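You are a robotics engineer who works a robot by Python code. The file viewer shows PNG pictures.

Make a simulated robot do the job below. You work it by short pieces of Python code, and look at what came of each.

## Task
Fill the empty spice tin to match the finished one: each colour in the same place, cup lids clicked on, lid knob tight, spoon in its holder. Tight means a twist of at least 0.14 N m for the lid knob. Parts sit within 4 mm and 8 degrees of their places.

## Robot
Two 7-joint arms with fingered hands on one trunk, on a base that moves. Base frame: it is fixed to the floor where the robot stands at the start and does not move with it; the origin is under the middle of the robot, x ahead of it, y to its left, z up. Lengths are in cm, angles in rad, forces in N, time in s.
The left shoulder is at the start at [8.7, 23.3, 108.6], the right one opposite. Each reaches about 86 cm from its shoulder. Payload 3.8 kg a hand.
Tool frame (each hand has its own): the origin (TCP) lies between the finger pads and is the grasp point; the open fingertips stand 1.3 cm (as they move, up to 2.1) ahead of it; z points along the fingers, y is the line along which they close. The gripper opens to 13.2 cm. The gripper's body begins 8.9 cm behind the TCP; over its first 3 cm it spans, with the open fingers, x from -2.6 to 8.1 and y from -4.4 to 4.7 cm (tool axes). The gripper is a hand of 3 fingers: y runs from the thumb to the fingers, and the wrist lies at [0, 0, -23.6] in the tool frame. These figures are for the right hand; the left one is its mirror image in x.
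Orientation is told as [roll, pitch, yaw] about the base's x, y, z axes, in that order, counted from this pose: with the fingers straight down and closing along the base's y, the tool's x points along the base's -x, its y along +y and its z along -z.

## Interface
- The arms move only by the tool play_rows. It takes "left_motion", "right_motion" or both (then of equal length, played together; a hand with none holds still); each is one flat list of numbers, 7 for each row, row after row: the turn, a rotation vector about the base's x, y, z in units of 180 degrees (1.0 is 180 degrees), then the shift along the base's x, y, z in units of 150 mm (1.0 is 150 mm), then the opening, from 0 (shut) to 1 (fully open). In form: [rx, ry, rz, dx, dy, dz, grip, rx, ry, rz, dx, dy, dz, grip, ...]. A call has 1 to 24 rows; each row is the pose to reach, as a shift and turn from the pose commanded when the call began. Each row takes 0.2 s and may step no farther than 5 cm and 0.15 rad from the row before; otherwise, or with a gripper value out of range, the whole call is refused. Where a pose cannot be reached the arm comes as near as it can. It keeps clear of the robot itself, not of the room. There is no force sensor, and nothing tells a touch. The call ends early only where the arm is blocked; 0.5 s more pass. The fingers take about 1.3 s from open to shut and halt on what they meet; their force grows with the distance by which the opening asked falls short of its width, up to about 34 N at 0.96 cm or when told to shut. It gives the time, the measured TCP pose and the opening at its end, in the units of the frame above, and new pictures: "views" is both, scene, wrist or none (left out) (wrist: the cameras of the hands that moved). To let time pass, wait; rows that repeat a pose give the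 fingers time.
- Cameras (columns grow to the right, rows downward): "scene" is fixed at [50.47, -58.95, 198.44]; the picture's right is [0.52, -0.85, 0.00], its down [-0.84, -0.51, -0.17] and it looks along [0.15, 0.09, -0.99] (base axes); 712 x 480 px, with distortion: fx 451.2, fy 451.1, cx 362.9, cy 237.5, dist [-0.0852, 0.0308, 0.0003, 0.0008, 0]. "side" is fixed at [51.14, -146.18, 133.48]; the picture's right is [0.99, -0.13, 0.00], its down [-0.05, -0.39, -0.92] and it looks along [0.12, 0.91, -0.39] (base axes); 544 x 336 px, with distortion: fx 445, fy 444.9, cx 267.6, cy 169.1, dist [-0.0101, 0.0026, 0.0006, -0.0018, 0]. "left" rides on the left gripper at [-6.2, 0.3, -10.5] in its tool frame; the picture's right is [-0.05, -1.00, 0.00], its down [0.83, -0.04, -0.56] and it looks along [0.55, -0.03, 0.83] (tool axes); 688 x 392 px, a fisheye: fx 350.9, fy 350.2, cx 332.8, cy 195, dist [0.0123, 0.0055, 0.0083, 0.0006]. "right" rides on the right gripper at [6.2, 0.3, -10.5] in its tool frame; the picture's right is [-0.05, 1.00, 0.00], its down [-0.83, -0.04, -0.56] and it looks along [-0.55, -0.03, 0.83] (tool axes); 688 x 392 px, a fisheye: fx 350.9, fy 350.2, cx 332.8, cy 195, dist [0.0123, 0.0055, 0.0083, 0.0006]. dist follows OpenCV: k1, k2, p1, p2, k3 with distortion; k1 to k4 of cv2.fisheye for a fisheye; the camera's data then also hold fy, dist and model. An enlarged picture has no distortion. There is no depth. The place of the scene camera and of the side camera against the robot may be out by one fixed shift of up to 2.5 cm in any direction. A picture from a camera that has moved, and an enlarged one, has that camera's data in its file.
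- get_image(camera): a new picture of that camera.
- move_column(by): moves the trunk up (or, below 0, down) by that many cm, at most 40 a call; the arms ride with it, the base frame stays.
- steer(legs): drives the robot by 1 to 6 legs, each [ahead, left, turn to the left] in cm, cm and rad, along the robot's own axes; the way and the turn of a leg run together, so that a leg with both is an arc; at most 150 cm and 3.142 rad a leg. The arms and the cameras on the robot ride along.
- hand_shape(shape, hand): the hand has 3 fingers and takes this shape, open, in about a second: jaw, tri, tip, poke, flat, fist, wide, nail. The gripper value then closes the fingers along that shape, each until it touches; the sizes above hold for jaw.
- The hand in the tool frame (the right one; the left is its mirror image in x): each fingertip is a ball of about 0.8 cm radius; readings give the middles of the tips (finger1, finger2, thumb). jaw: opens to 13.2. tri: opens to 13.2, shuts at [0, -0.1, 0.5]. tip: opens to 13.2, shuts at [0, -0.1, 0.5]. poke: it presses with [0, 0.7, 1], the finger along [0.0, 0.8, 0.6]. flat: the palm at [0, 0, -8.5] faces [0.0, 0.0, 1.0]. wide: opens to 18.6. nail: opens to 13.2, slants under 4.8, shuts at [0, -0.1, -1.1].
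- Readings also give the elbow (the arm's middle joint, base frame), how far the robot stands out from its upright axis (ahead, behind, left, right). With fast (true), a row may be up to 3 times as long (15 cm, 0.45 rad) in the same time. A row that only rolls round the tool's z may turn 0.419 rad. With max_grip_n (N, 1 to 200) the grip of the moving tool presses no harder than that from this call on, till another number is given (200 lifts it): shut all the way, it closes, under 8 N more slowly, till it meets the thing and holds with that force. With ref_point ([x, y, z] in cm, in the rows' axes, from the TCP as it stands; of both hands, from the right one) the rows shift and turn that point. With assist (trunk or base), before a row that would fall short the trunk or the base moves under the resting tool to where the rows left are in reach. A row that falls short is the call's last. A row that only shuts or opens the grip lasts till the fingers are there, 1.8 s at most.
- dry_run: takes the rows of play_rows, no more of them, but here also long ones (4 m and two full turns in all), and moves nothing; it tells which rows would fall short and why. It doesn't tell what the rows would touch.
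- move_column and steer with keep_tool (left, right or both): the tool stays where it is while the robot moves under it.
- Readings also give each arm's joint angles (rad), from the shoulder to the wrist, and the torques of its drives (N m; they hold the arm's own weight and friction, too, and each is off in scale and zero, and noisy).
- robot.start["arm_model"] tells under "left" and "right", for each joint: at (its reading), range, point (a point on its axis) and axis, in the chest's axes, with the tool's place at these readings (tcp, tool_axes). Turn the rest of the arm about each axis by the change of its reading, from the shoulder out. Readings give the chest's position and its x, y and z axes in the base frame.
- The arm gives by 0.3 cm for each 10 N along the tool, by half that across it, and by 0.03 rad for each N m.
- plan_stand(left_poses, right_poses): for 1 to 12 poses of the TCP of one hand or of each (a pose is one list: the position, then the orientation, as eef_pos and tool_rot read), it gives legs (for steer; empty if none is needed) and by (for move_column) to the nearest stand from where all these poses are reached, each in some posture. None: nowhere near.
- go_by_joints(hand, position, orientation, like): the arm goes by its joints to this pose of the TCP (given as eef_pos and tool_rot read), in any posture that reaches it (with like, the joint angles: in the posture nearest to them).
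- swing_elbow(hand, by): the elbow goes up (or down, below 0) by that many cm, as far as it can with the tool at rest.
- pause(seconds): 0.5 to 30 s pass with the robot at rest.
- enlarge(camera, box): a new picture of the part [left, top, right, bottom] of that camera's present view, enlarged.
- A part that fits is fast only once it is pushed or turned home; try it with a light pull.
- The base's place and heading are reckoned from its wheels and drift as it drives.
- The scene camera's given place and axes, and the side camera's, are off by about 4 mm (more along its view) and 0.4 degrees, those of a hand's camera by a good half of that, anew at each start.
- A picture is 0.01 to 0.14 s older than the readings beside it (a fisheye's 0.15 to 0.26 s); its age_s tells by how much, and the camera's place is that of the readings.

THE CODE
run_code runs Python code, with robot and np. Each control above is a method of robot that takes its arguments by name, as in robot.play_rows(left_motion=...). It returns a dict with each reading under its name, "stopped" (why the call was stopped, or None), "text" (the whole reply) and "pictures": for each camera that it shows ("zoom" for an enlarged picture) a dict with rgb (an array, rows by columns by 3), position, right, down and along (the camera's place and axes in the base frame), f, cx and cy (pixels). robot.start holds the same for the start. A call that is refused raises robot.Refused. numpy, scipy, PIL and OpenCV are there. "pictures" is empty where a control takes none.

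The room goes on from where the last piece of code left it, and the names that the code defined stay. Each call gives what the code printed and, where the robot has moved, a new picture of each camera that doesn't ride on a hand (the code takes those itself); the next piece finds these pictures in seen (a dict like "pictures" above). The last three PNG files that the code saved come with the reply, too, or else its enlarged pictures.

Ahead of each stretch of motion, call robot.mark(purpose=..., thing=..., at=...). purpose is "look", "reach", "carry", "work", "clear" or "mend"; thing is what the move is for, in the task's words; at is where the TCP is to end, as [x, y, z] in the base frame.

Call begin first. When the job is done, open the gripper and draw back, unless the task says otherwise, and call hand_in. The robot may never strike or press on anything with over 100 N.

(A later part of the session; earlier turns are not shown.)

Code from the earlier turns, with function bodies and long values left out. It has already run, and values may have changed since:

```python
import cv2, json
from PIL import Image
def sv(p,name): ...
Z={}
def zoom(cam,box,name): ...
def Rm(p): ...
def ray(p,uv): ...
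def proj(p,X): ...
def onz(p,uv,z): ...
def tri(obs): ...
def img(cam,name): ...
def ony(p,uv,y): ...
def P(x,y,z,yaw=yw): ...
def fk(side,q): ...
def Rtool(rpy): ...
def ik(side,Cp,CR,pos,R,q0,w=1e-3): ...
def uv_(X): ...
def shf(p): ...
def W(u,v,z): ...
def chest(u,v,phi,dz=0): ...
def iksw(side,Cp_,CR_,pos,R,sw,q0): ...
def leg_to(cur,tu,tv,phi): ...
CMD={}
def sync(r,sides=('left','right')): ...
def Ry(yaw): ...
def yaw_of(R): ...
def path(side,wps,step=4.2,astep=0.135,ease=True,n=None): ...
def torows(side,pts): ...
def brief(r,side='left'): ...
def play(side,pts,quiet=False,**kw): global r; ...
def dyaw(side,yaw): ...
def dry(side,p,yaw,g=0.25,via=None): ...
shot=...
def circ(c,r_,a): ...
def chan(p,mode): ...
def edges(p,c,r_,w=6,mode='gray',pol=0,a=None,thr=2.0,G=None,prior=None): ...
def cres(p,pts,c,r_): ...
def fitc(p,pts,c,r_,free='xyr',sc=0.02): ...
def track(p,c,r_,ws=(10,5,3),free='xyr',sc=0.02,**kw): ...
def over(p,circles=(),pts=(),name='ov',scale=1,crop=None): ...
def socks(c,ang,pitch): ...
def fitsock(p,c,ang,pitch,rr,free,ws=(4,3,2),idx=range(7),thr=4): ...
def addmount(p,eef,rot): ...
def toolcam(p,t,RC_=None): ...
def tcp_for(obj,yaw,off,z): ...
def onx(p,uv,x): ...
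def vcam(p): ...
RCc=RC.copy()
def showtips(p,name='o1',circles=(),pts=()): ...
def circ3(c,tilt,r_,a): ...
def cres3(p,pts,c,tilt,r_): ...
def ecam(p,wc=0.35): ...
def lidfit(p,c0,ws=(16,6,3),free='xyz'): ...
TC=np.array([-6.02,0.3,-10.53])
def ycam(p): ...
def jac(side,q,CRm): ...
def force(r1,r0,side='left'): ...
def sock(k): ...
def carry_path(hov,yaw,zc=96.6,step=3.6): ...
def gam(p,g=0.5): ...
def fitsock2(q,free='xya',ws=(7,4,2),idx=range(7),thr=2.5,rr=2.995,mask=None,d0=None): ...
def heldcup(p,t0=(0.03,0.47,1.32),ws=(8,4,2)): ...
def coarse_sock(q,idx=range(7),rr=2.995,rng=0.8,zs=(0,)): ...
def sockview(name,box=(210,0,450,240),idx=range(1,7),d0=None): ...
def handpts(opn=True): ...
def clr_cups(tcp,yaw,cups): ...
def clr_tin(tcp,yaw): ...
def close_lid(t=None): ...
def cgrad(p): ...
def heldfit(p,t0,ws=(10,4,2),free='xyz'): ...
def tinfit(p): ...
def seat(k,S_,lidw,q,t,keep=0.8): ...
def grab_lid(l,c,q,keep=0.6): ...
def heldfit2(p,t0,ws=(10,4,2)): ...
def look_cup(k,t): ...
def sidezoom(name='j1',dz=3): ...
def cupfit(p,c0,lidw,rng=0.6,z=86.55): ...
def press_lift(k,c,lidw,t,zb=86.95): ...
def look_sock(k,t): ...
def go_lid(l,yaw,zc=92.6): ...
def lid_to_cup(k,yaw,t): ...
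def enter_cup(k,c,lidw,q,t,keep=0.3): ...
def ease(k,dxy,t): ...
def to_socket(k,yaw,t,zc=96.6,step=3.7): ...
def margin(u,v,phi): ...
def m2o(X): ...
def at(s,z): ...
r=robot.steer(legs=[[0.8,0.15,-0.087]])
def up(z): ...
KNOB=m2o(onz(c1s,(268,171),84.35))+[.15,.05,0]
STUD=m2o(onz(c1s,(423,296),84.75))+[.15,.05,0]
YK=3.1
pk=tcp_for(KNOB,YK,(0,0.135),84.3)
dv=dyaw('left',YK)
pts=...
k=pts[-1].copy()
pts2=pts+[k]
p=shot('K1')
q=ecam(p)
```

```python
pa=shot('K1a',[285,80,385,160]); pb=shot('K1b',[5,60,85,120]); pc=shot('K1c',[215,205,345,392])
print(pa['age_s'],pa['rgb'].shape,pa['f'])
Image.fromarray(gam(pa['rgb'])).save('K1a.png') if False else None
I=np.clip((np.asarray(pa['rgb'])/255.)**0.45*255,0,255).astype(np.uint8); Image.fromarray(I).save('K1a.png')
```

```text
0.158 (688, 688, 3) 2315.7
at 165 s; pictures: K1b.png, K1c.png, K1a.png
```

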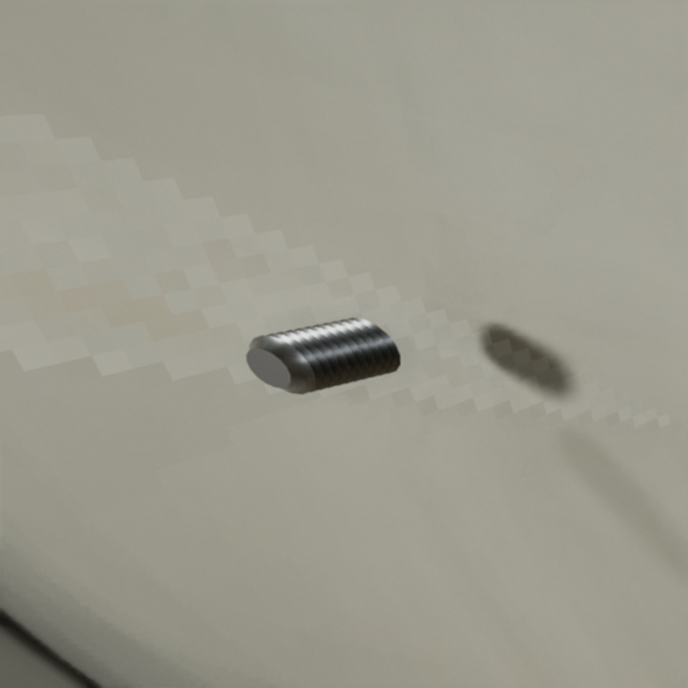

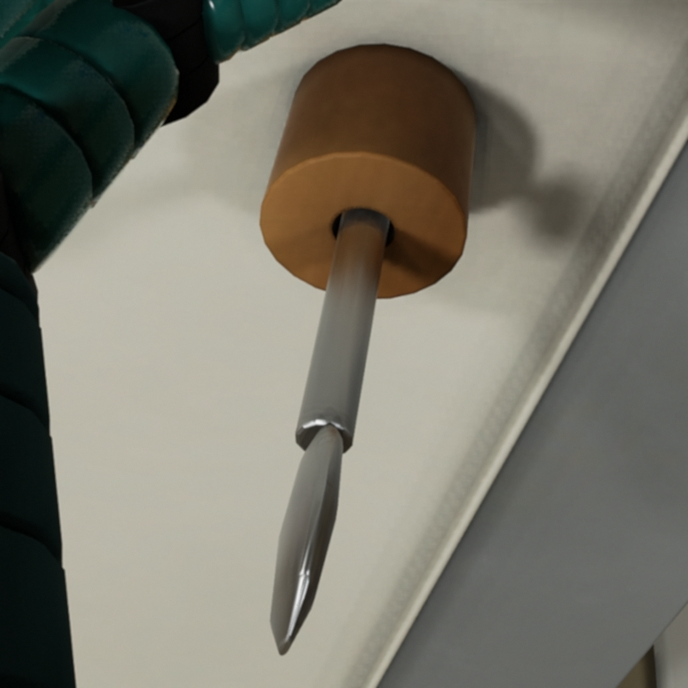

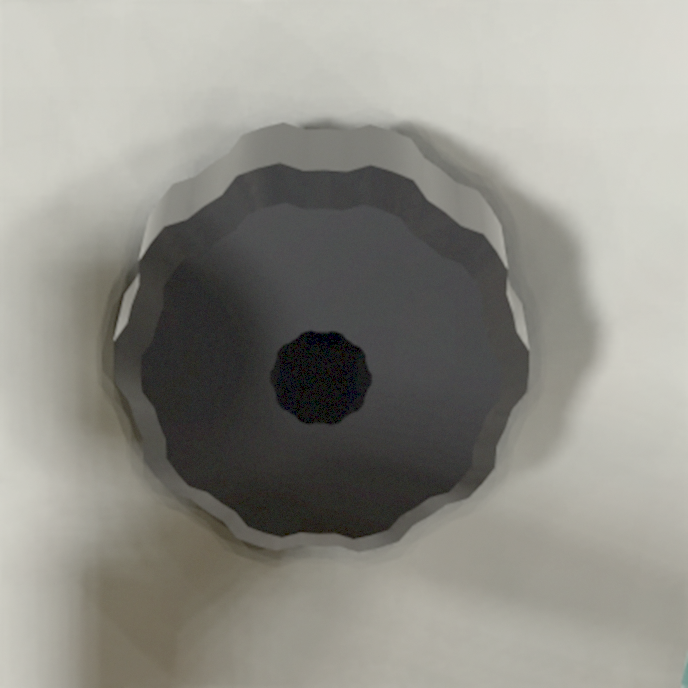

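```python
print(pa['right'],Z['K1']['right'],pa['cx'],pa['cy'],pb['cx'],pb['f'])
qa,qb,qc=ecam(pa),ecam(pb),ecam(pc)
print('knob',onz(qa,[321,378],84.35),onz(qa,[321,378],84.25))
print('knob dia',np.linalg.norm(onz(qa,[113,355],84.15)-onz(qa,[530,370],84.15)),'hole',np.linalg.norm(onz(qa,[271,378],84.35)-onz(qa,[372,378],84.35)))
for z in (84.6,84.75,84.9): print('stud',onz(qb,[268,368],z))
print('stand top',onz(qc,[363,225],85.5), np.linalg.norm(onz(qc,[260,220],85.5)-onz(qc,[467,232],85.5)))
# lid rim fit
q=ecam(Z['K1'])
for z in (83.7,84.0,84.3):
    c,rr,inl,med=track(q,np.r_[65.2,-26.3,z],10.1,ws=(6,3,2),free='xyr',pol=-1,a=np.linspace(0.9,2.3,60))
    print(z,c,rr,len(inl),med)
sdz=robot.enlarge(camera='side',box=[244,128,284,168])['pictures']['zoom']; Z['sk']=sdz; sv(sdz,'sk.png')
scz=robot.enlarge(camera='scene',box=[236,150,336,245])['pictures']['zoom']; Z['sl']=scz; sv(scz,'sl.png')
```

```text
[-0.01   1.    -0.004] [-0.01   1.    -0.004] 328.9 856.5 1787.4 1281.1
knob [ 67.951 -10.544  84.35 ] [ 67.991 -10.544  84.25 ]
knob dia 2.75366528190541 hole 0.6599605607531207
stud [ 65.307 -26.459  84.6  ]
stud [ 65.275 -26.289  84.75 ]
stud [ 65.242 -26.119  84.9  ]
stand top [ 76.201 -13.366  85.5  ] 3.510400249354821
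83.7 [ 65.25  -26.226  83.7  ] 10.095326220752904 25 0.013201027453458636
84.0 [ 65.207 -26.627  84.   ] 10.601858765370604 25 0.009632937880107661
84.3 [ 65.156 -25.42   84.3  ] 9.510985203431442 25 0.019236384174677212
at 165 s; pictures: sk.png, sl.png
```

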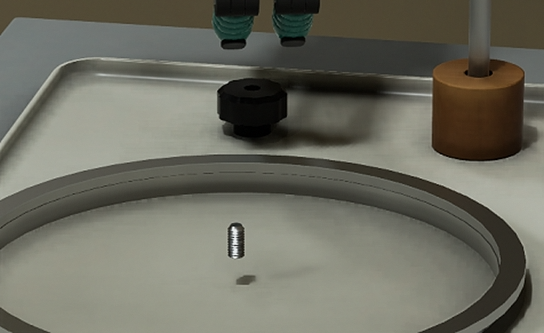

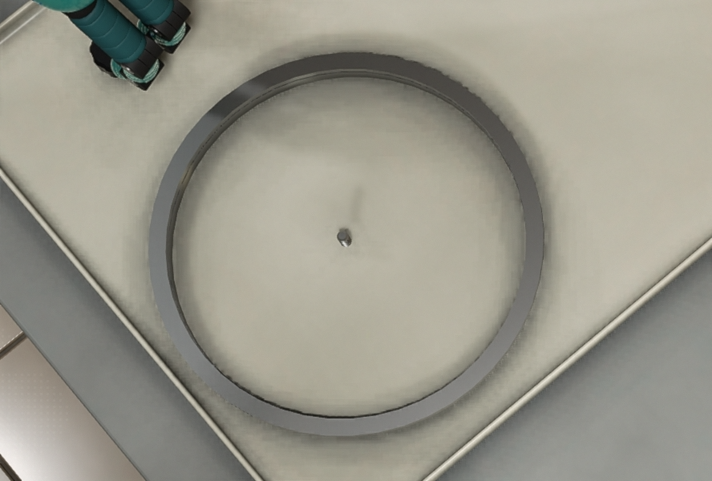

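```python
KNOB=np.array([68.02,-10.56,84.38]); YK=3.41
pk=tcp_for(KNOB,YK,(0,0.135),84.3)-[0,0.05,0]
robot.mark(purpose='reach',thing='lid knob',at=[float(x) for x in pk])
y0=yaw_of(CMD['left']['R']); dv=np.array([0,0,(YK-y0+np.pi)%(2*np.pi)-np.pi]); print(y0,dv)
r0=r
pts=[np.r_[pk[:2],87.1,dv*0.35,0.30],np.r_[pk[:2],85.8,dv*0.75,0.30],np.r_[pk[:2],84.8,dv,0.30],np.r_[pk,dv,0.30]]
play('left',pts)
p=shot('K2'); showtips(p,'o1',[(KNOB,1.37)]); sidezoom('j1',dz=0.5)
print(ecam(p)['e'],pk)
```

```text
3.1 [0.   0.   0.31]
t 166.5 stopped None pos [ 67.99 -10.26  84.29] err [ 0.006  0.22  -0.01 ] rot [0.005, -0.006, -2.865] w 3.81
  tips [[-1.13, 2.78, 0.56], [1.14, 2.68, 0.54], [0.0, -2.8, 0.36]] 
  q [1.641, 2.391, -1.663, 2.002, -1.264, 1.119, 2.375] tau [-0.01, 3.69, 8.66, -0.39, -0.14, -0.2, -0.1] elbow uvz [ 40.648  14.707 120.11 ] chest [15.68, -43.36, 107.3]
[ 67.973 -10.345  84.245] [ 67.984 -10.48   84.3  ]
at 167 s; pictures: scene, side, K2.png, o1.png, j1.png
```

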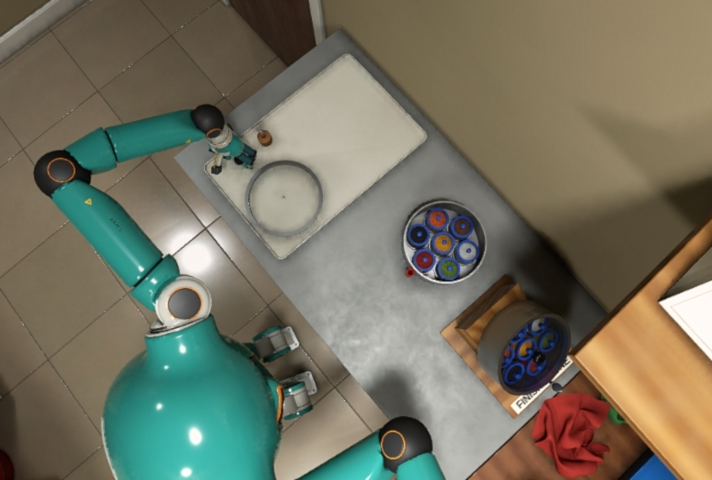

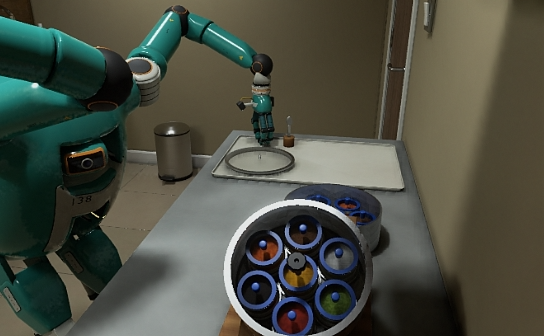

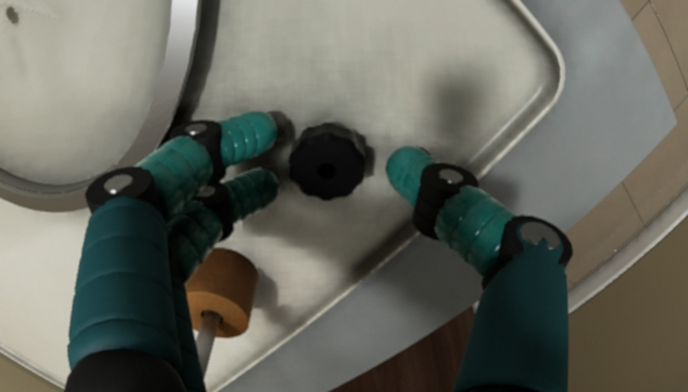

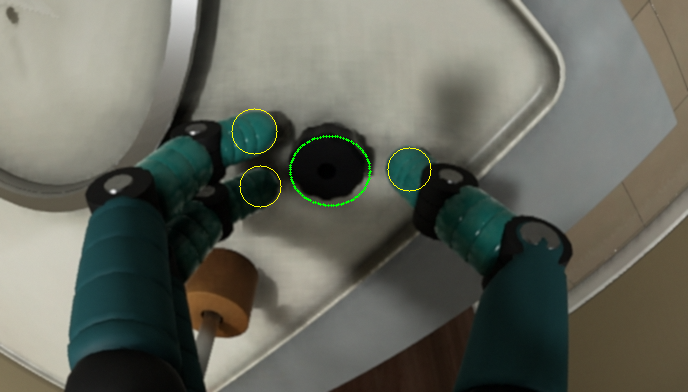

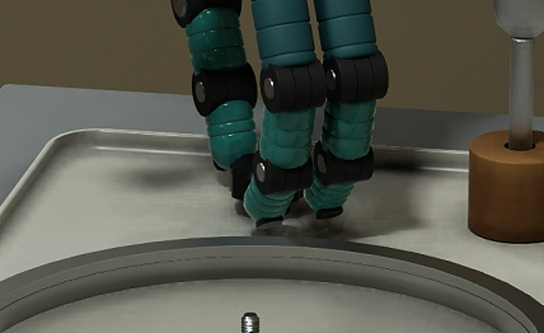

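```python
r0=r
play('left',[np.r_[CMD['left']['p'],0,0,0,0.0]],max_grip_n=16)
print(force(r,r0))
p=shot('K3'); showtips(p,'o1',[(KNOB,1.37)]); sidezoom('j1',dz=0.5)
pa=shot('K3a',[255,100,415,230]); I=np.clip((np.asarray(pa['rgb'])/255.)**0.5*255,0,255).astype(np.uint8); Image.fromarray(I).save('K3a.png')
```

```text
t 167.8 stopped None pos [ 68.   -10.24  84.3 ] err [0.016 0.24  0.   ] rot [0.005, -0.008, -2.867] w 1.92
  tips [[-1.14, 1.66, 0.49], [1.24, 1.69, 0.46], [0.05, -1.81, 0.35]] 
  q [1.642, 2.393, -1.663, 2.0, -1.264, 1.119, 2.374] tau [0.07, 3.23, 8.29, 0.02, -0.14, -0.1, 0.0] elbow uvz [ 40.648  14.707 120.11 ] chest [15.69, -43.36, 107.3]
[ 0.369 -0.04   1.232]
at 168 s; pictures: scene, side, o1.png, j1.png, K3a.png
```

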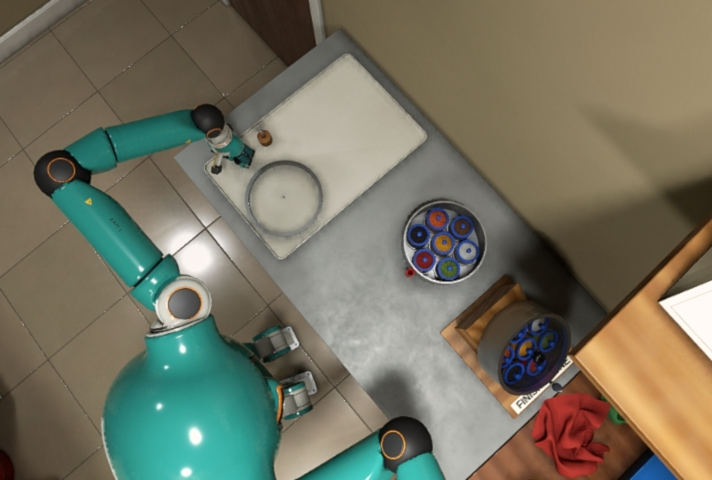

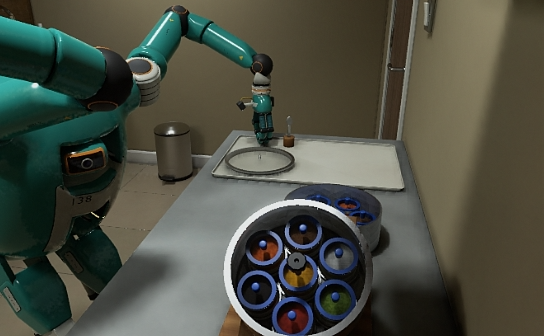

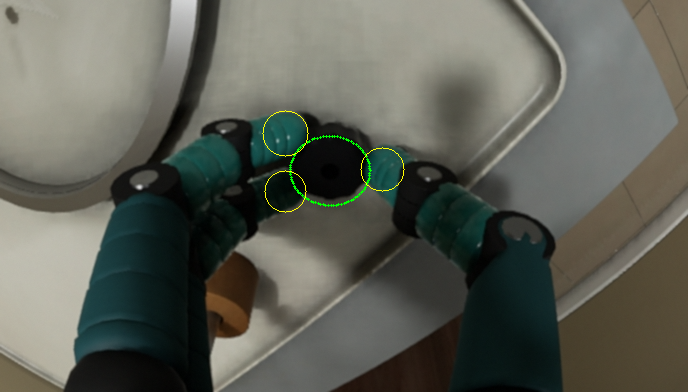

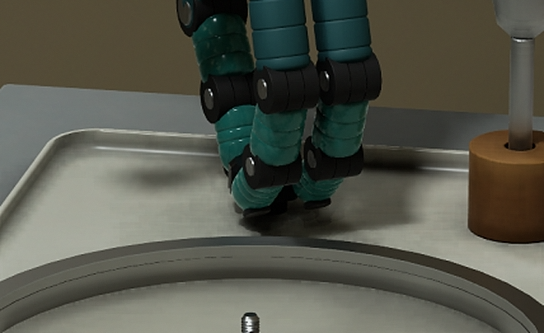

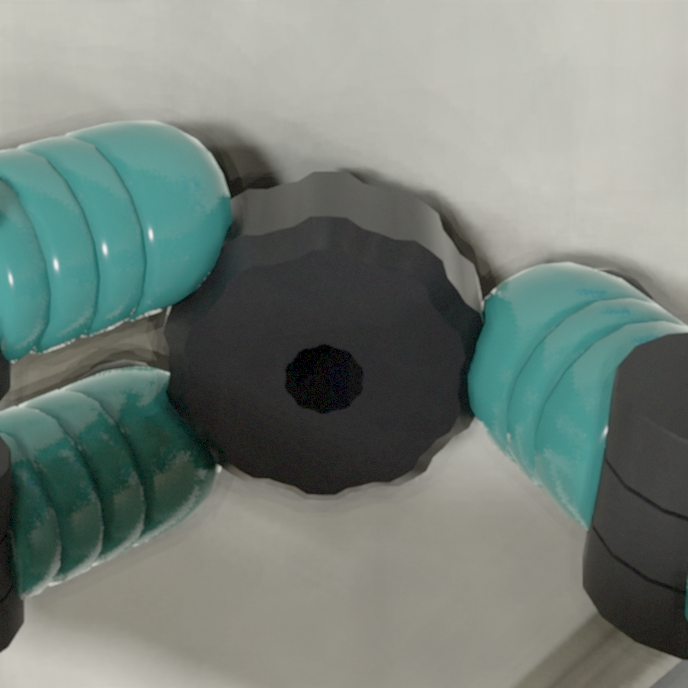

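```python
def dyw(yaw,side='left'):
    d=(yaw-yaw_of(CMD[side]['R'])+np.pi)%(2*np.pi)-np.pi; return np.array([0,0,d])
STUD=np.array([65.3,-26.33,84.77]); YS=3.3; OFFK=(0.05,0.136)
ps=tcp_for(STUD,YS,OFFK,86.5)
robot.mark(purpose='carry',thing='lid knob',at=[float(x) for x in ps])
c=CMD['left']['p']; dv=dyw(YS)
pts=path('left',[(c+[0,-0.1,2.2],dv*0,0.),(np.r_[67.3,-15.0,89.6],dv*0.3,0.),(np.r_[ps[:2]+[0.2,1.5],90.3],dv,0.),(np.r_[ps[:2],89.7],dv,0.)],step=3.0)
k=pts[-1].copy(); k[2]=89.5; pts.append(k)
print(len(pts),robot.dry_run(left_motion=torows('left',pts))['text'].split('\n')[0])
play('left',pts)
p=shot('S1'); q=ecam(p); print(q['e'])
over(q,[(STUD,0.28),(np.r_[STUD[:2],83.7],10.1)],name='o1',scale=2); sidezoom('j1',dz=2.5)
pa=shot('S1a',[265,70,405,210]); I=np.clip((np.asarray(pa['rgb'])/255.)**0.6*255,0,255).astype(np.uint8); Image.fromarray(I).save('S1a.png')
```

```text
9 every row is in reach
t 169.9 stopped None pos [ 65.31 -26.12  89.57] err [0.081 0.084 0.07 ] rot [0.0, -0.001, -2.977] w 1.85
  tips [[-1.14, 1.66, 0.49], [1.24, 1.69, 0.46], [-0.05, -1.66, 0.4]] 
  q [1.663, 2.175, -1.274, 2.238, -1.274, 1.344, 2.834] tau [3.92, 3.47, 7.98, 0.08, -0.01, -0.2, 0.02] elbow uvz [ 47.784  14.023 119.24 ] chest [15.7, -43.37, 107.25]
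[ 65.354 -26.174  89.539]
at 170 s; pictures: scene, side, o1.png, j1.png, S1a.png
```

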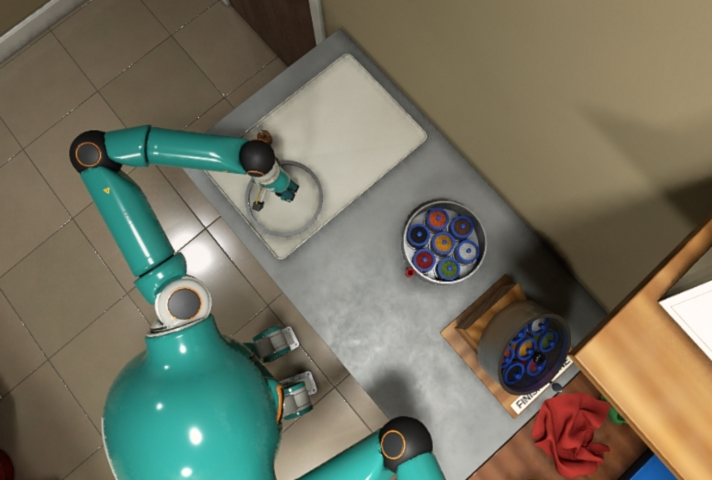

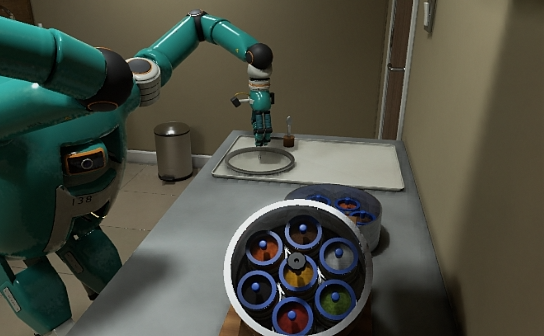

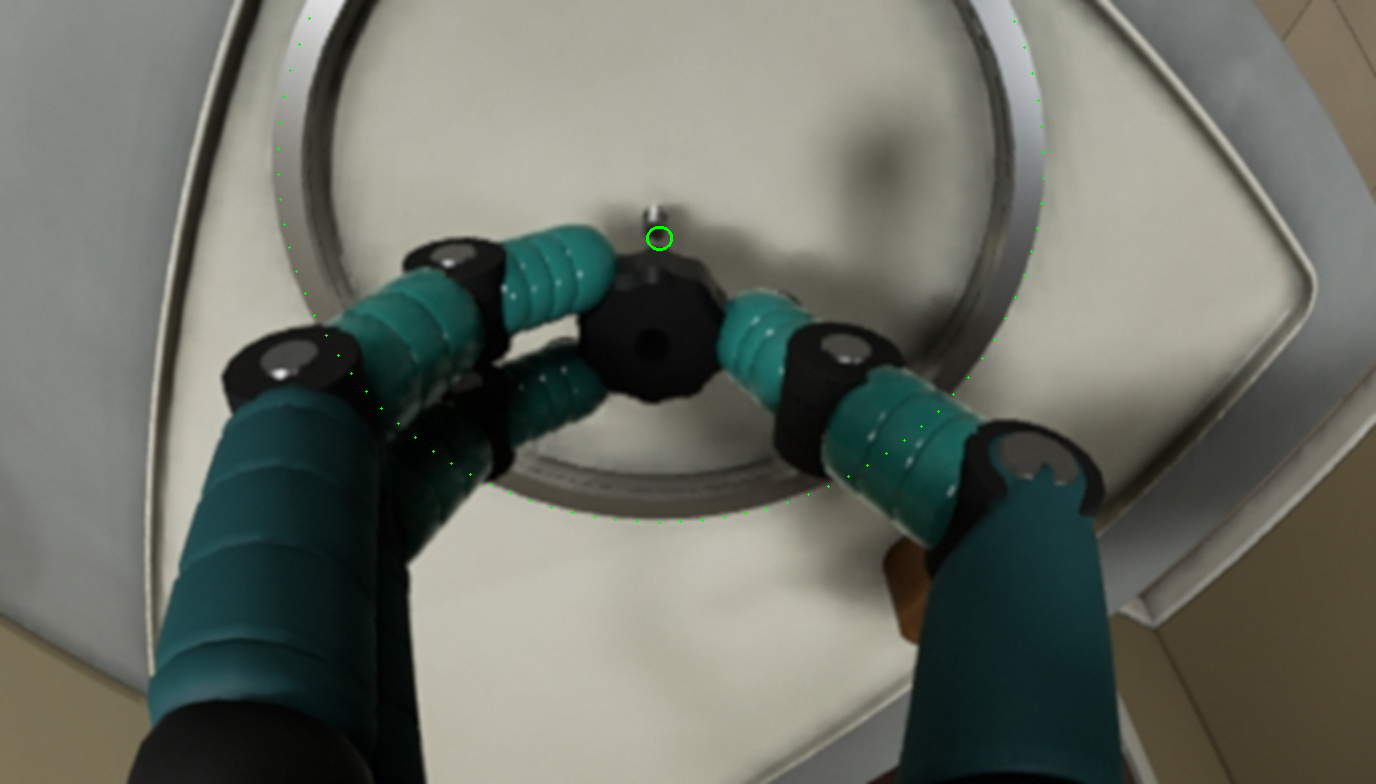

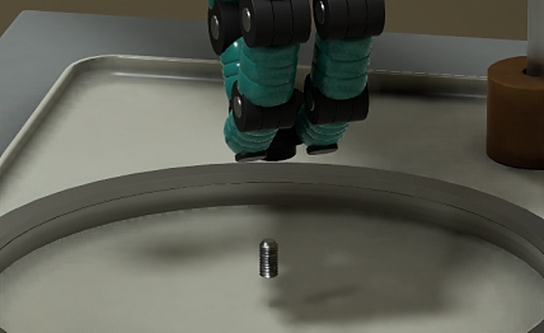

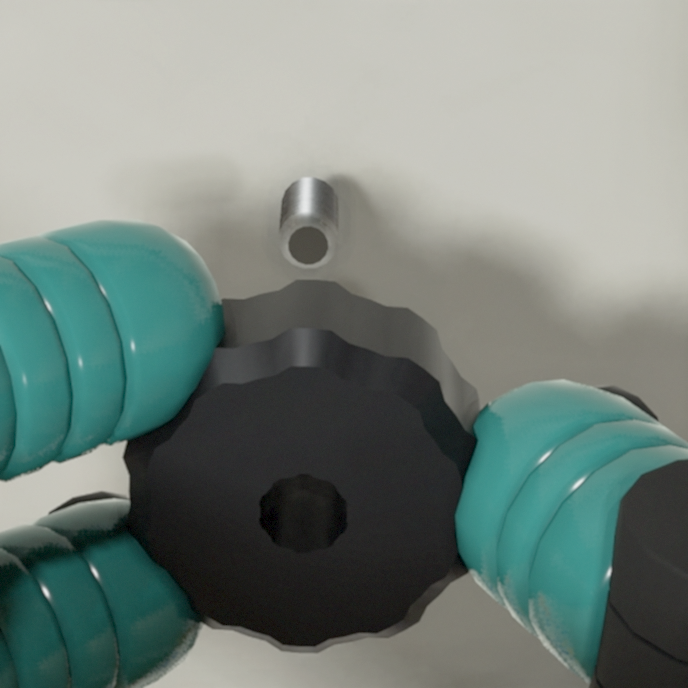

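```python
def tz(p,uv,z):
    q=toolcam(p,TC,RCc); return onz(q,uv,z)
A,B=Z['K3a'],Z['S1a']
print('hole K3',tz(A,[324,379],-0.08),'S1',tz(B,[303,513],-0.08))
print('wall K3',tz(A,[326,172],0.95),'S1',tz(B,[308,279],0.95))
print('cham K3',tz(A,[328,217],0.15),'S1',tz(B,[308,328],0.15))
print('far K3',tz(A,[325,494],0.0),'S1',tz(B,[303,650],0.0))
print('hole dia',np.linalg.norm(tz(A,[285,379],-.08)-tz(A,[364,379],-.08)),np.linalg.norm(tz(B,[259,513],-.08)-tz(B,[347,513],-.08)))
qB=ecam(B); qK=ecam(Z['K1b'])
print('tri',tri([(qB,[308,245]),(qK,[268,368])]))
for z in (84.7,84.8,84.9): print('stud',onz(qB,[308,245],z))
q=ecam(Z['S1'])
for z in (83.6,83.7,83.8,83.9):
    c,rr,inl,med=track(q,np.r_[65.2,-26.3,z],10.1,ws=(3,2,2),free='xyr',pol=0,mode='log',a=np.r_[np.linspace(-0.35,0.35,30),np.linspace(1.0,2.3,40),np.linspace(4.0,5.5,40)])
    print(z,c,rr,len(inl),med)
print('knob now',qB['e']+qB['Rt']@tz(B,[303,513],-0.08), 'Rt z',qB['Rt'][:,2])
# side camera
J=Z['j1']; print(J['f'],J['position'])
```

```text
hole K3 [-0.006  0.066 -0.08 ] S1 [ 0.04  0.2  -0.08]
wall K3 [-1.407  0.124  0.95 ] S1 [-1.37   0.239  0.95 ]
cham K3 [-1.353  0.102  0.15 ] S1 [-1.33   0.227  0.15 ]
far K3 [ 1.207 -0.002  0.   ] S1 [1.329 0.146 0.   ]
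hole dia 0.6567851679313733 0.6502556315155044
tri (array([ 65.286, -26.424,  84.624]), [0.01657333727171757, 0.016573337271732925])
stud [ 65.239 -26.427  84.7  ]
stud [ 65.202 -26.434  84.8  ]
stud [ 65.164 -26.44   84.9  ]
83.6 [ 65.132 -26.459  83.6  ] 10.235108164827126 79 0.014369190016576994
83.7 [ 65.096 -26.467  83.7  ] 10.172905905397243 79 0.01536782286920868
83.8 [ 65.062 -26.473  83.8  ] 10.110900065232121 79 0.015441214930124403
83.9 [ 65.027 -26.479  83.9  ] 10.049069229625022 79 0.016506913776725085
knob now [ 65.426 -26.365  89.619] Rt z [-0.002  0.    -1.   ]
4115.2 [  51.16 -146.18  133.48]
at 170 s; pictures: none, as the robot has not moved
```

```python
c=CMD['left']['p'].copy(); t=c+[-0.17,-0.07,0]
pts=[np.r_[t[:2],88.5,0,0,0,0],np.r_[t[:2],87.5,0,0,0,0],np.r_[t[:2],87.05,0,0,0,0],np.r_[t[:2],86.95,0,0,0,0]]
play('left',pts); rS=r
p=shot('S2'); q=ecam(p); print(q['e'])
def rimfit(q,z=83.8,r0=10.11,free='xyr'):
    a=np.linspace(0,2*np.pi,240,endpoint=False)
    c,rr,inl,med=track(q,np.r_[65.1,-26.45,z],r0,ws=(3,2,2),free=free,pol=0,mode='log',a=a)
    return c,rr,inl,med
for nm in ('S1','S2'):
    q=ecam(Z[nm]); c_,rr,inl,med=rimfit(q,free='xyz'); print(nm,c_,rr,len(inl),med,'knob',q['e']+q['Rt']@[0.04,0.2,1.65])
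over(q,[(c_,rr)],[inl],name='o1',scale=2); sidezoom('j1',dz=1.5)
I=np.clip((np.asarray(Z['j1']['rgb'])/255.)**0.55*255,0,255).astype(np.uint8); Image.fromarray(cv2.resize(I[60:280,160:380],None,fx=4,fy=4,interpolation=cv2.INTER_CUBIC)).save('j2.png')
```

```text
t 171.0 stopped None pos [ 65.09 -26.41  86.86] err [ 0.031 -0.136 -0.09 ] rot [0.002, -0.002, -2.977] w 1.85
  tips [[-1.14, 1.66, 0.49], [1.24, 1.69, 0.46], [-0.05, -1.66, 0.4]] 
  q [1.616, 2.157, -1.316, 2.26, -1.326, 1.26, 2.857] tau [3.67, 3.55, 8.4, -0.2, -0.05, -0.07, 0.09] elbow uvz [ 48.067  13.706 118.84 ] chest [15.7, -43.37, 107.25]
[ 65.092 -26.425  86.87 ]
S1 [ 65.06  -26.469  83.802] 10.11 118 0.01666498487979684 knob [ 65.424 -26.364  87.889]
S2 [ 65.118 -26.564  83.771] 10.11 126 0.015577062290537569 knob [ 65.161 -26.619  85.22 ]
at 171 s; pictures: scene, side, o1.png, j1.png, j2.png
```

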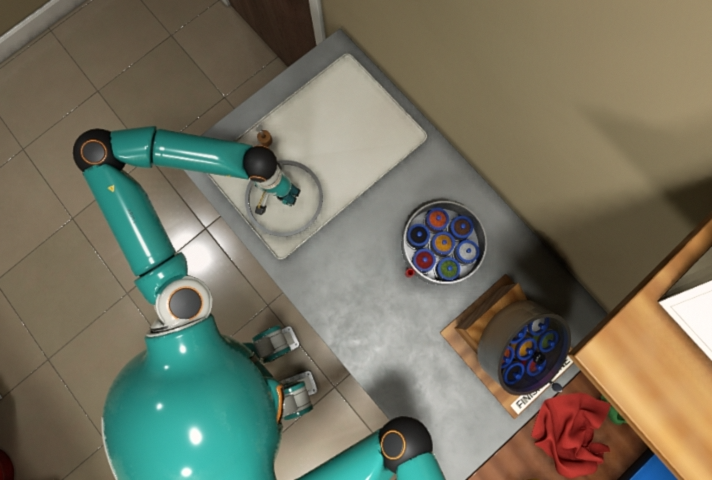

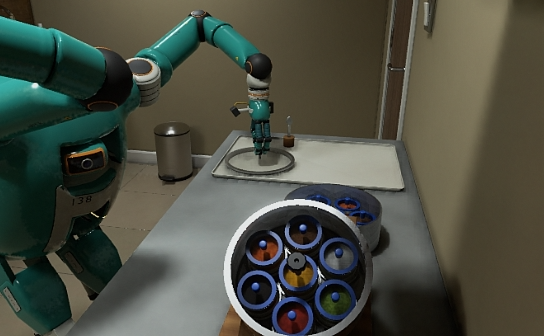

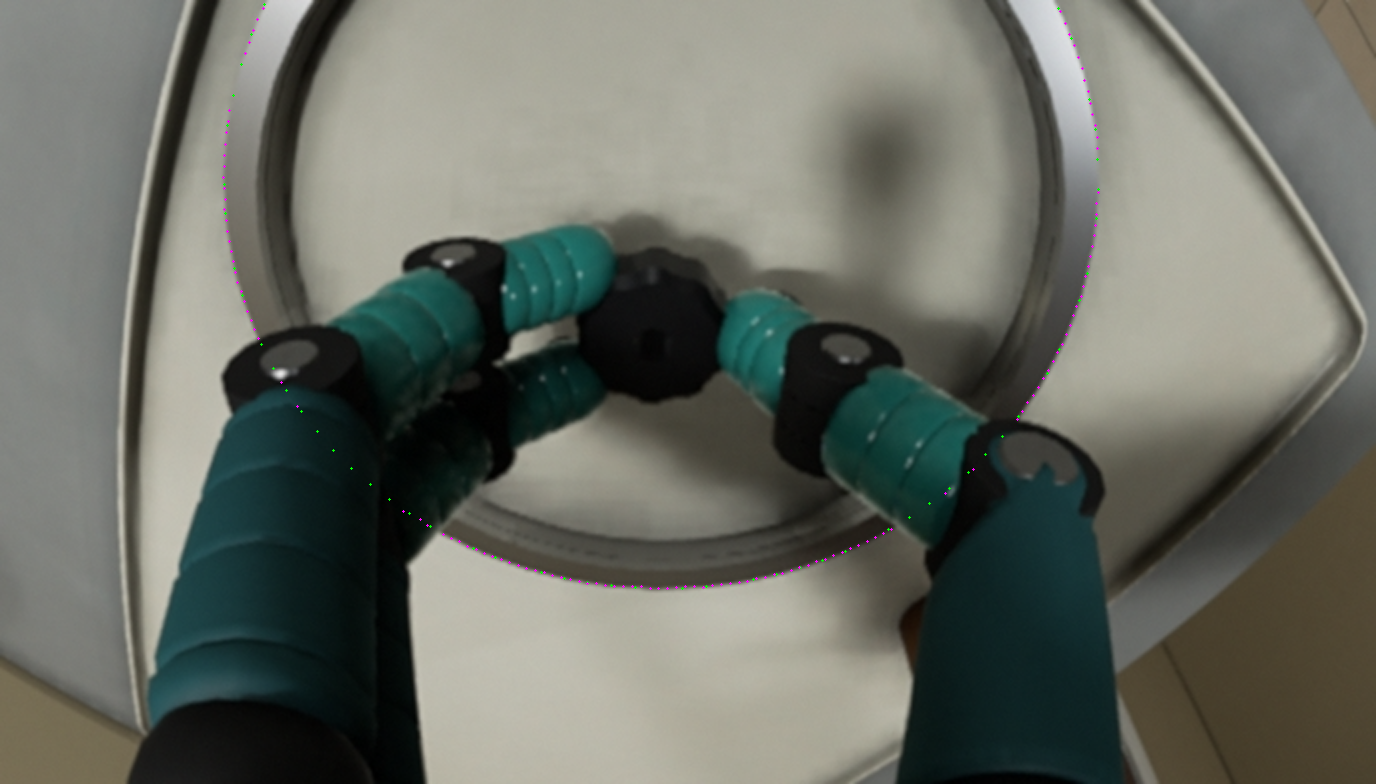

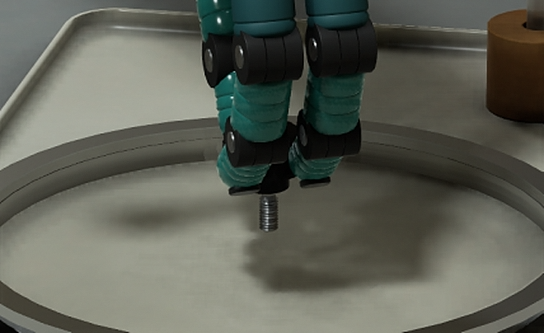

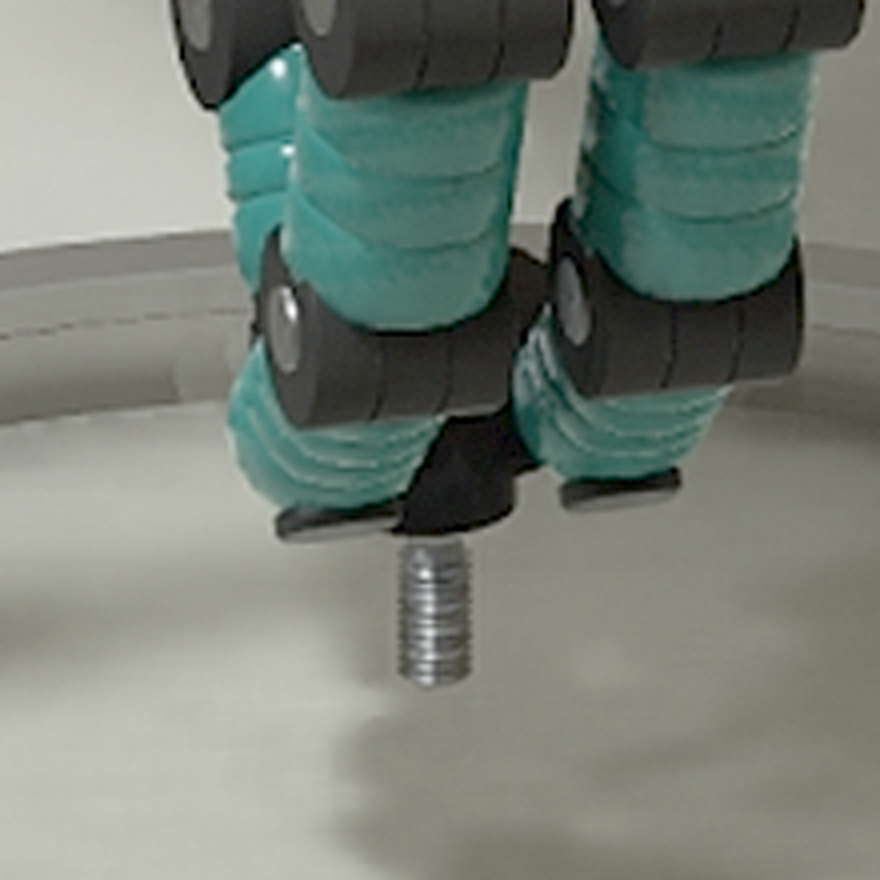

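```python
c=CMD['left']['p'].copy(); t=c+[0.08,0.06,0]
pts=[np.r_[t[:2],86.7,0,0,0,0],np.r_[t[:2],86.35,0,0,0,0],np.r_[t[:2],86.05,0,0,0,0],np.r_[t[:2],85.9,0,0,0,0]]
play('left',pts); print('F',force(r,rS))
def look(nm,zs=True):
    p=shot(nm); q=ecam(p)
    c_,rr,inl,med=rimfit(q,free='xyz'); kn=q['e']+q['Rt']@[0.04,0.2,1.65]
    print(nm,'e',q['e'],'rim',c_,len(inl),round(med,3),'knob-rim',kn-c_)
    if zs:
        sidezoom('j1',dz=1.5)
        I=np.clip((np.asarray(Z['j1']['rgb'])/255.)**0.55*255,0,255).astype(np.uint8); Image.fromarray(cv2.resize(I[60:280,160:380],None,fx=3,fy=3,interpolation=cv2.INTER_CUBIC)).save('j2.png')
    pa=shot(nm+'a',[265,100,405,240]); I=np.clip((np.asarray(pa['rgb'])/255.)**0.6*255,0,255).astype(np.uint8); Image.fromarray(I).save(nm+'a.png')
look('S3')
```

```text
t 172.1 stopped None pos [ 65.07 -26.16  85.75] err [-0.069  0.054 -0.15 ] rot [0.002, -0.002, -2.977] w 1.86
  tips [[-1.14, 1.66, 0.49], [1.24, 1.69, 0.46], [0.05, -1.7, 0.51]] 
  q [1.595, 2.149, -1.333, 2.258, -1.349, 1.227, 2.859] tau [4.03, 5.14, 8.34, -0.08, 0.0, 0.01, -0.01] elbow uvz [ 48.264  13.971 118.74 ] chest [15.7, -43.37, 107.25]
F [ 0.386 -0.442 -2.153]
S3 e [ 65.112 -26.229  85.731] rim [ 65.046 -26.428  83.675] 124 0.018 knob-rim [0.135 0.006 0.406]
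at 172 s; pictures: scene, side, j1.png, j2.png, S3a.png
```

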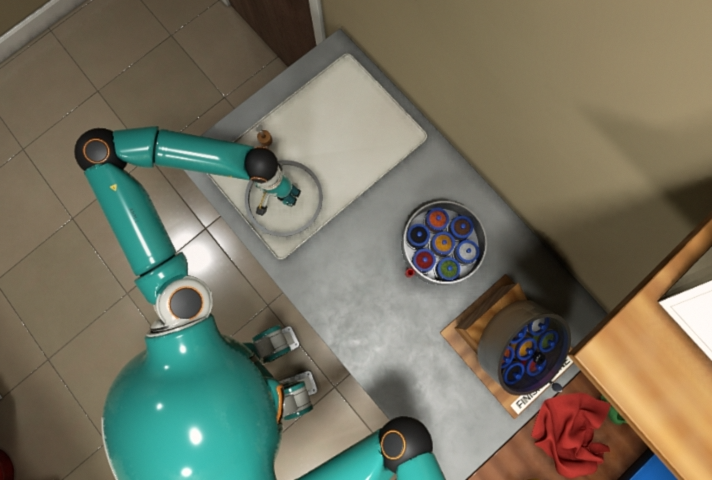

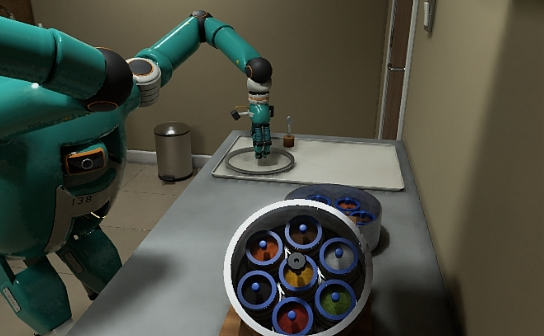

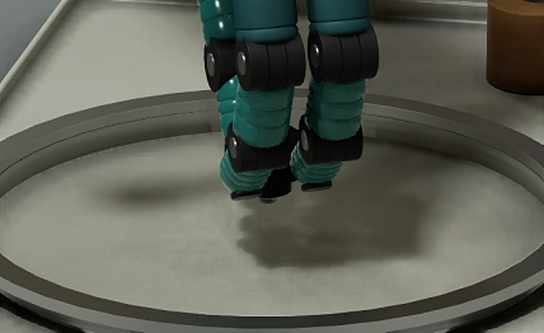

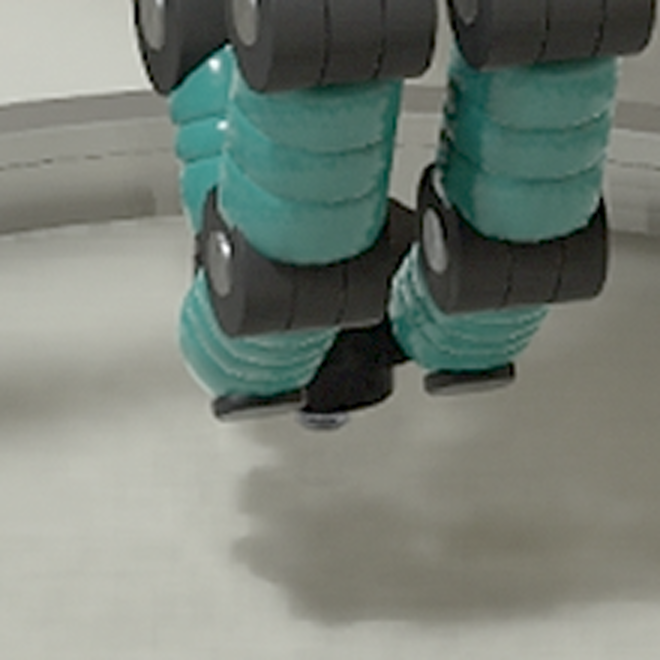

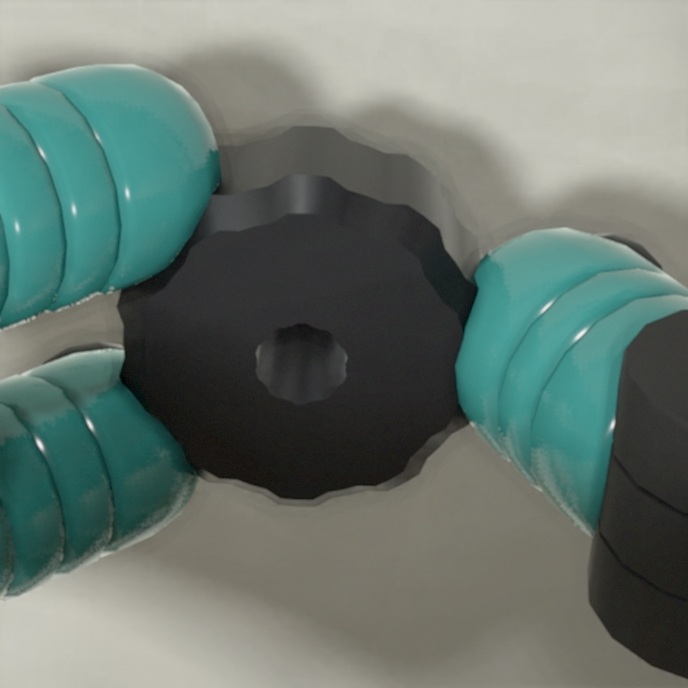

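```python
OFFK=(0.04,0.2)
def screw(side,ang,z0,z1,n,axis_xy,pre=0,g=0.0):
    c=CMD[side]; y0=yaw_of(c['R']); out=[]
    w=np.ones(n); w[0]=0.6; w[-1]=0.6; t=np.cumsum(w)/w.sum()
    for i in range(pre):
        out.append(np.r_[tcp_for(np.r_[axis_xy,0],y0,OFFK,c['p'][2]+(z0-c['p'][2])*(i+1)/pre),0,0,0,g])
    for s in t:
        out.append(np.r_[tcp_for(np.r_[axis_xy,0],y0+ang*s,OFFK,z0+(z1-z0)*s),0,0,ang*s,g])
    return out
AX=(CMD['left']['p']+CMD['left']['R']@[OFFK[0],OFFK[1],0])[:2]; print(AX)
robot.mark(purpose='work',thing='lid knob',at=[float(AX[0]),float(AX[1]),85.4])
pts=screw('left',-3.05,85.45,85.35,22,AX,pre=2)
print(robot.dry_run(left_motion=torows('left',pts))['text'].split('\n')[0])
play('left',pts,max_grip_n=20); print('F',force(r,rS),'yaw cmd',yaw_of(CMD['left']['R']))
look('S4')
```

```text
[ 65.21  -26.405]
every row is in reach
t 177.3 stopped None pos [ 65.36 -26.52  85.65] err [0.062 0.069 0.3  ] rot [0.0, -0.009, 0.257] w 1.92
  tips [[-1.14, 1.66, 0.49], [1.24, 1.69, 0.46], [-0.02, -1.72, 0.3]] 
  q [1.693, 2.129, -1.422, 2.262, -1.386, 1.246, -0.164] tau [1.92, 2.54, 5.95, 1.15, 0.34, 0.02, 0.01] elbow uvz [ 48.951  14.061 118.6  ] chest [15.66, -43.38, 107.32]
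F [1.735 0.32  7.655] yaw cmd 0.2500000000000008
S4 e [ 65.372 -26.499  85.593] rim [ 64.98  -26.39   83.698] 24 0.041 knob-rim [0.317 0.078 0.244]
at 177 s; pictures: scene, side, j1.png, j2.png, S4a.png
```

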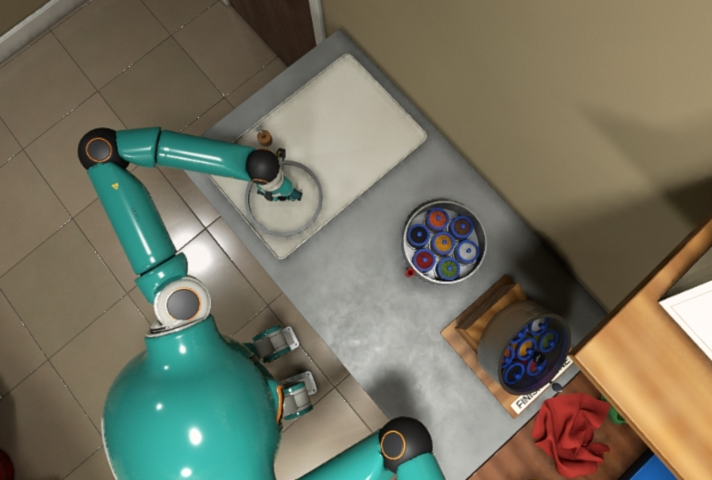

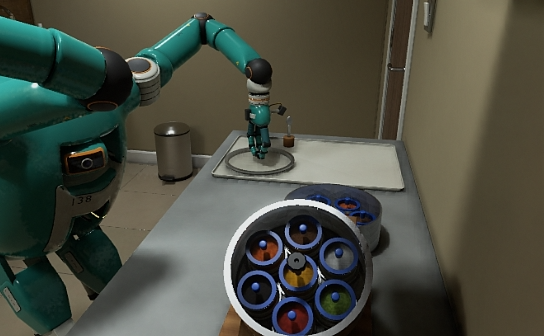

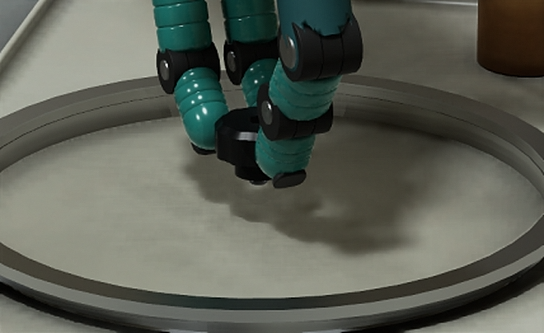

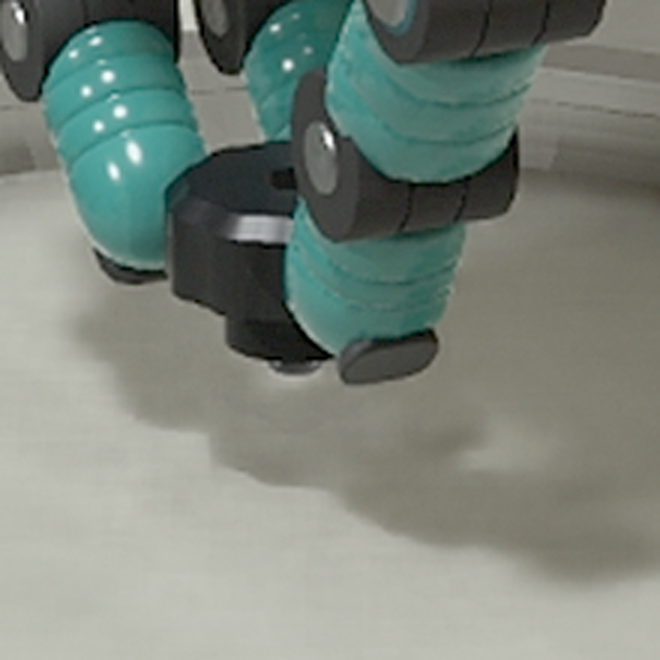

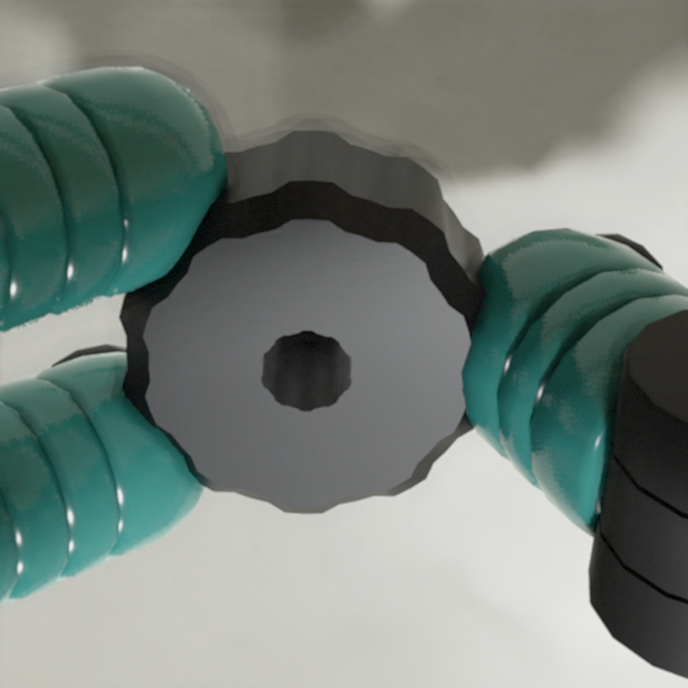

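```python
pts=screw('left',-2.68,85.35,85.2,20,AX)
print(robot.dry_run(left_motion=torows('left',pts))['text'].split('\n')[0])
play('left',pts); print('F',force(r,rS),'yaw cmd',yaw_of(CMD['left']['R']))
look('S5')
```

```text
every row is in reach
t 181.9 stopped None pos [ 65.05 -26.35  85.46] err [ 0.001 -0.071  0.26 ] rot [0.005, -0.003, -2.424] w 1.95
  tips [[-1.14, 1.66, 0.49], [1.2, 1.71, 0.41], [-0.02, -1.72, 0.3]] 
  q [1.756, 2.145, -1.477, 2.265, -1.381, 1.253, -2.861] tau [1.78, 1.71, 5.99, 0.62, -0.14, -0.46, -0.01] elbow uvz [ 48.458  14.309 117.72 ] chest [15.81, -43.3, 107.19]
F [-1.008  1.472 11.065] yaw cmd -2.4299999999999993
S5 e [ 65.044 -26.348  85.466] rim [ 64.978 -26.578  83.769] 122 0.021 knob-rim [0.228 0.096 0.048]
at 182 s; pictures: scene, side, j1.png, j2.png, S5a.png
```

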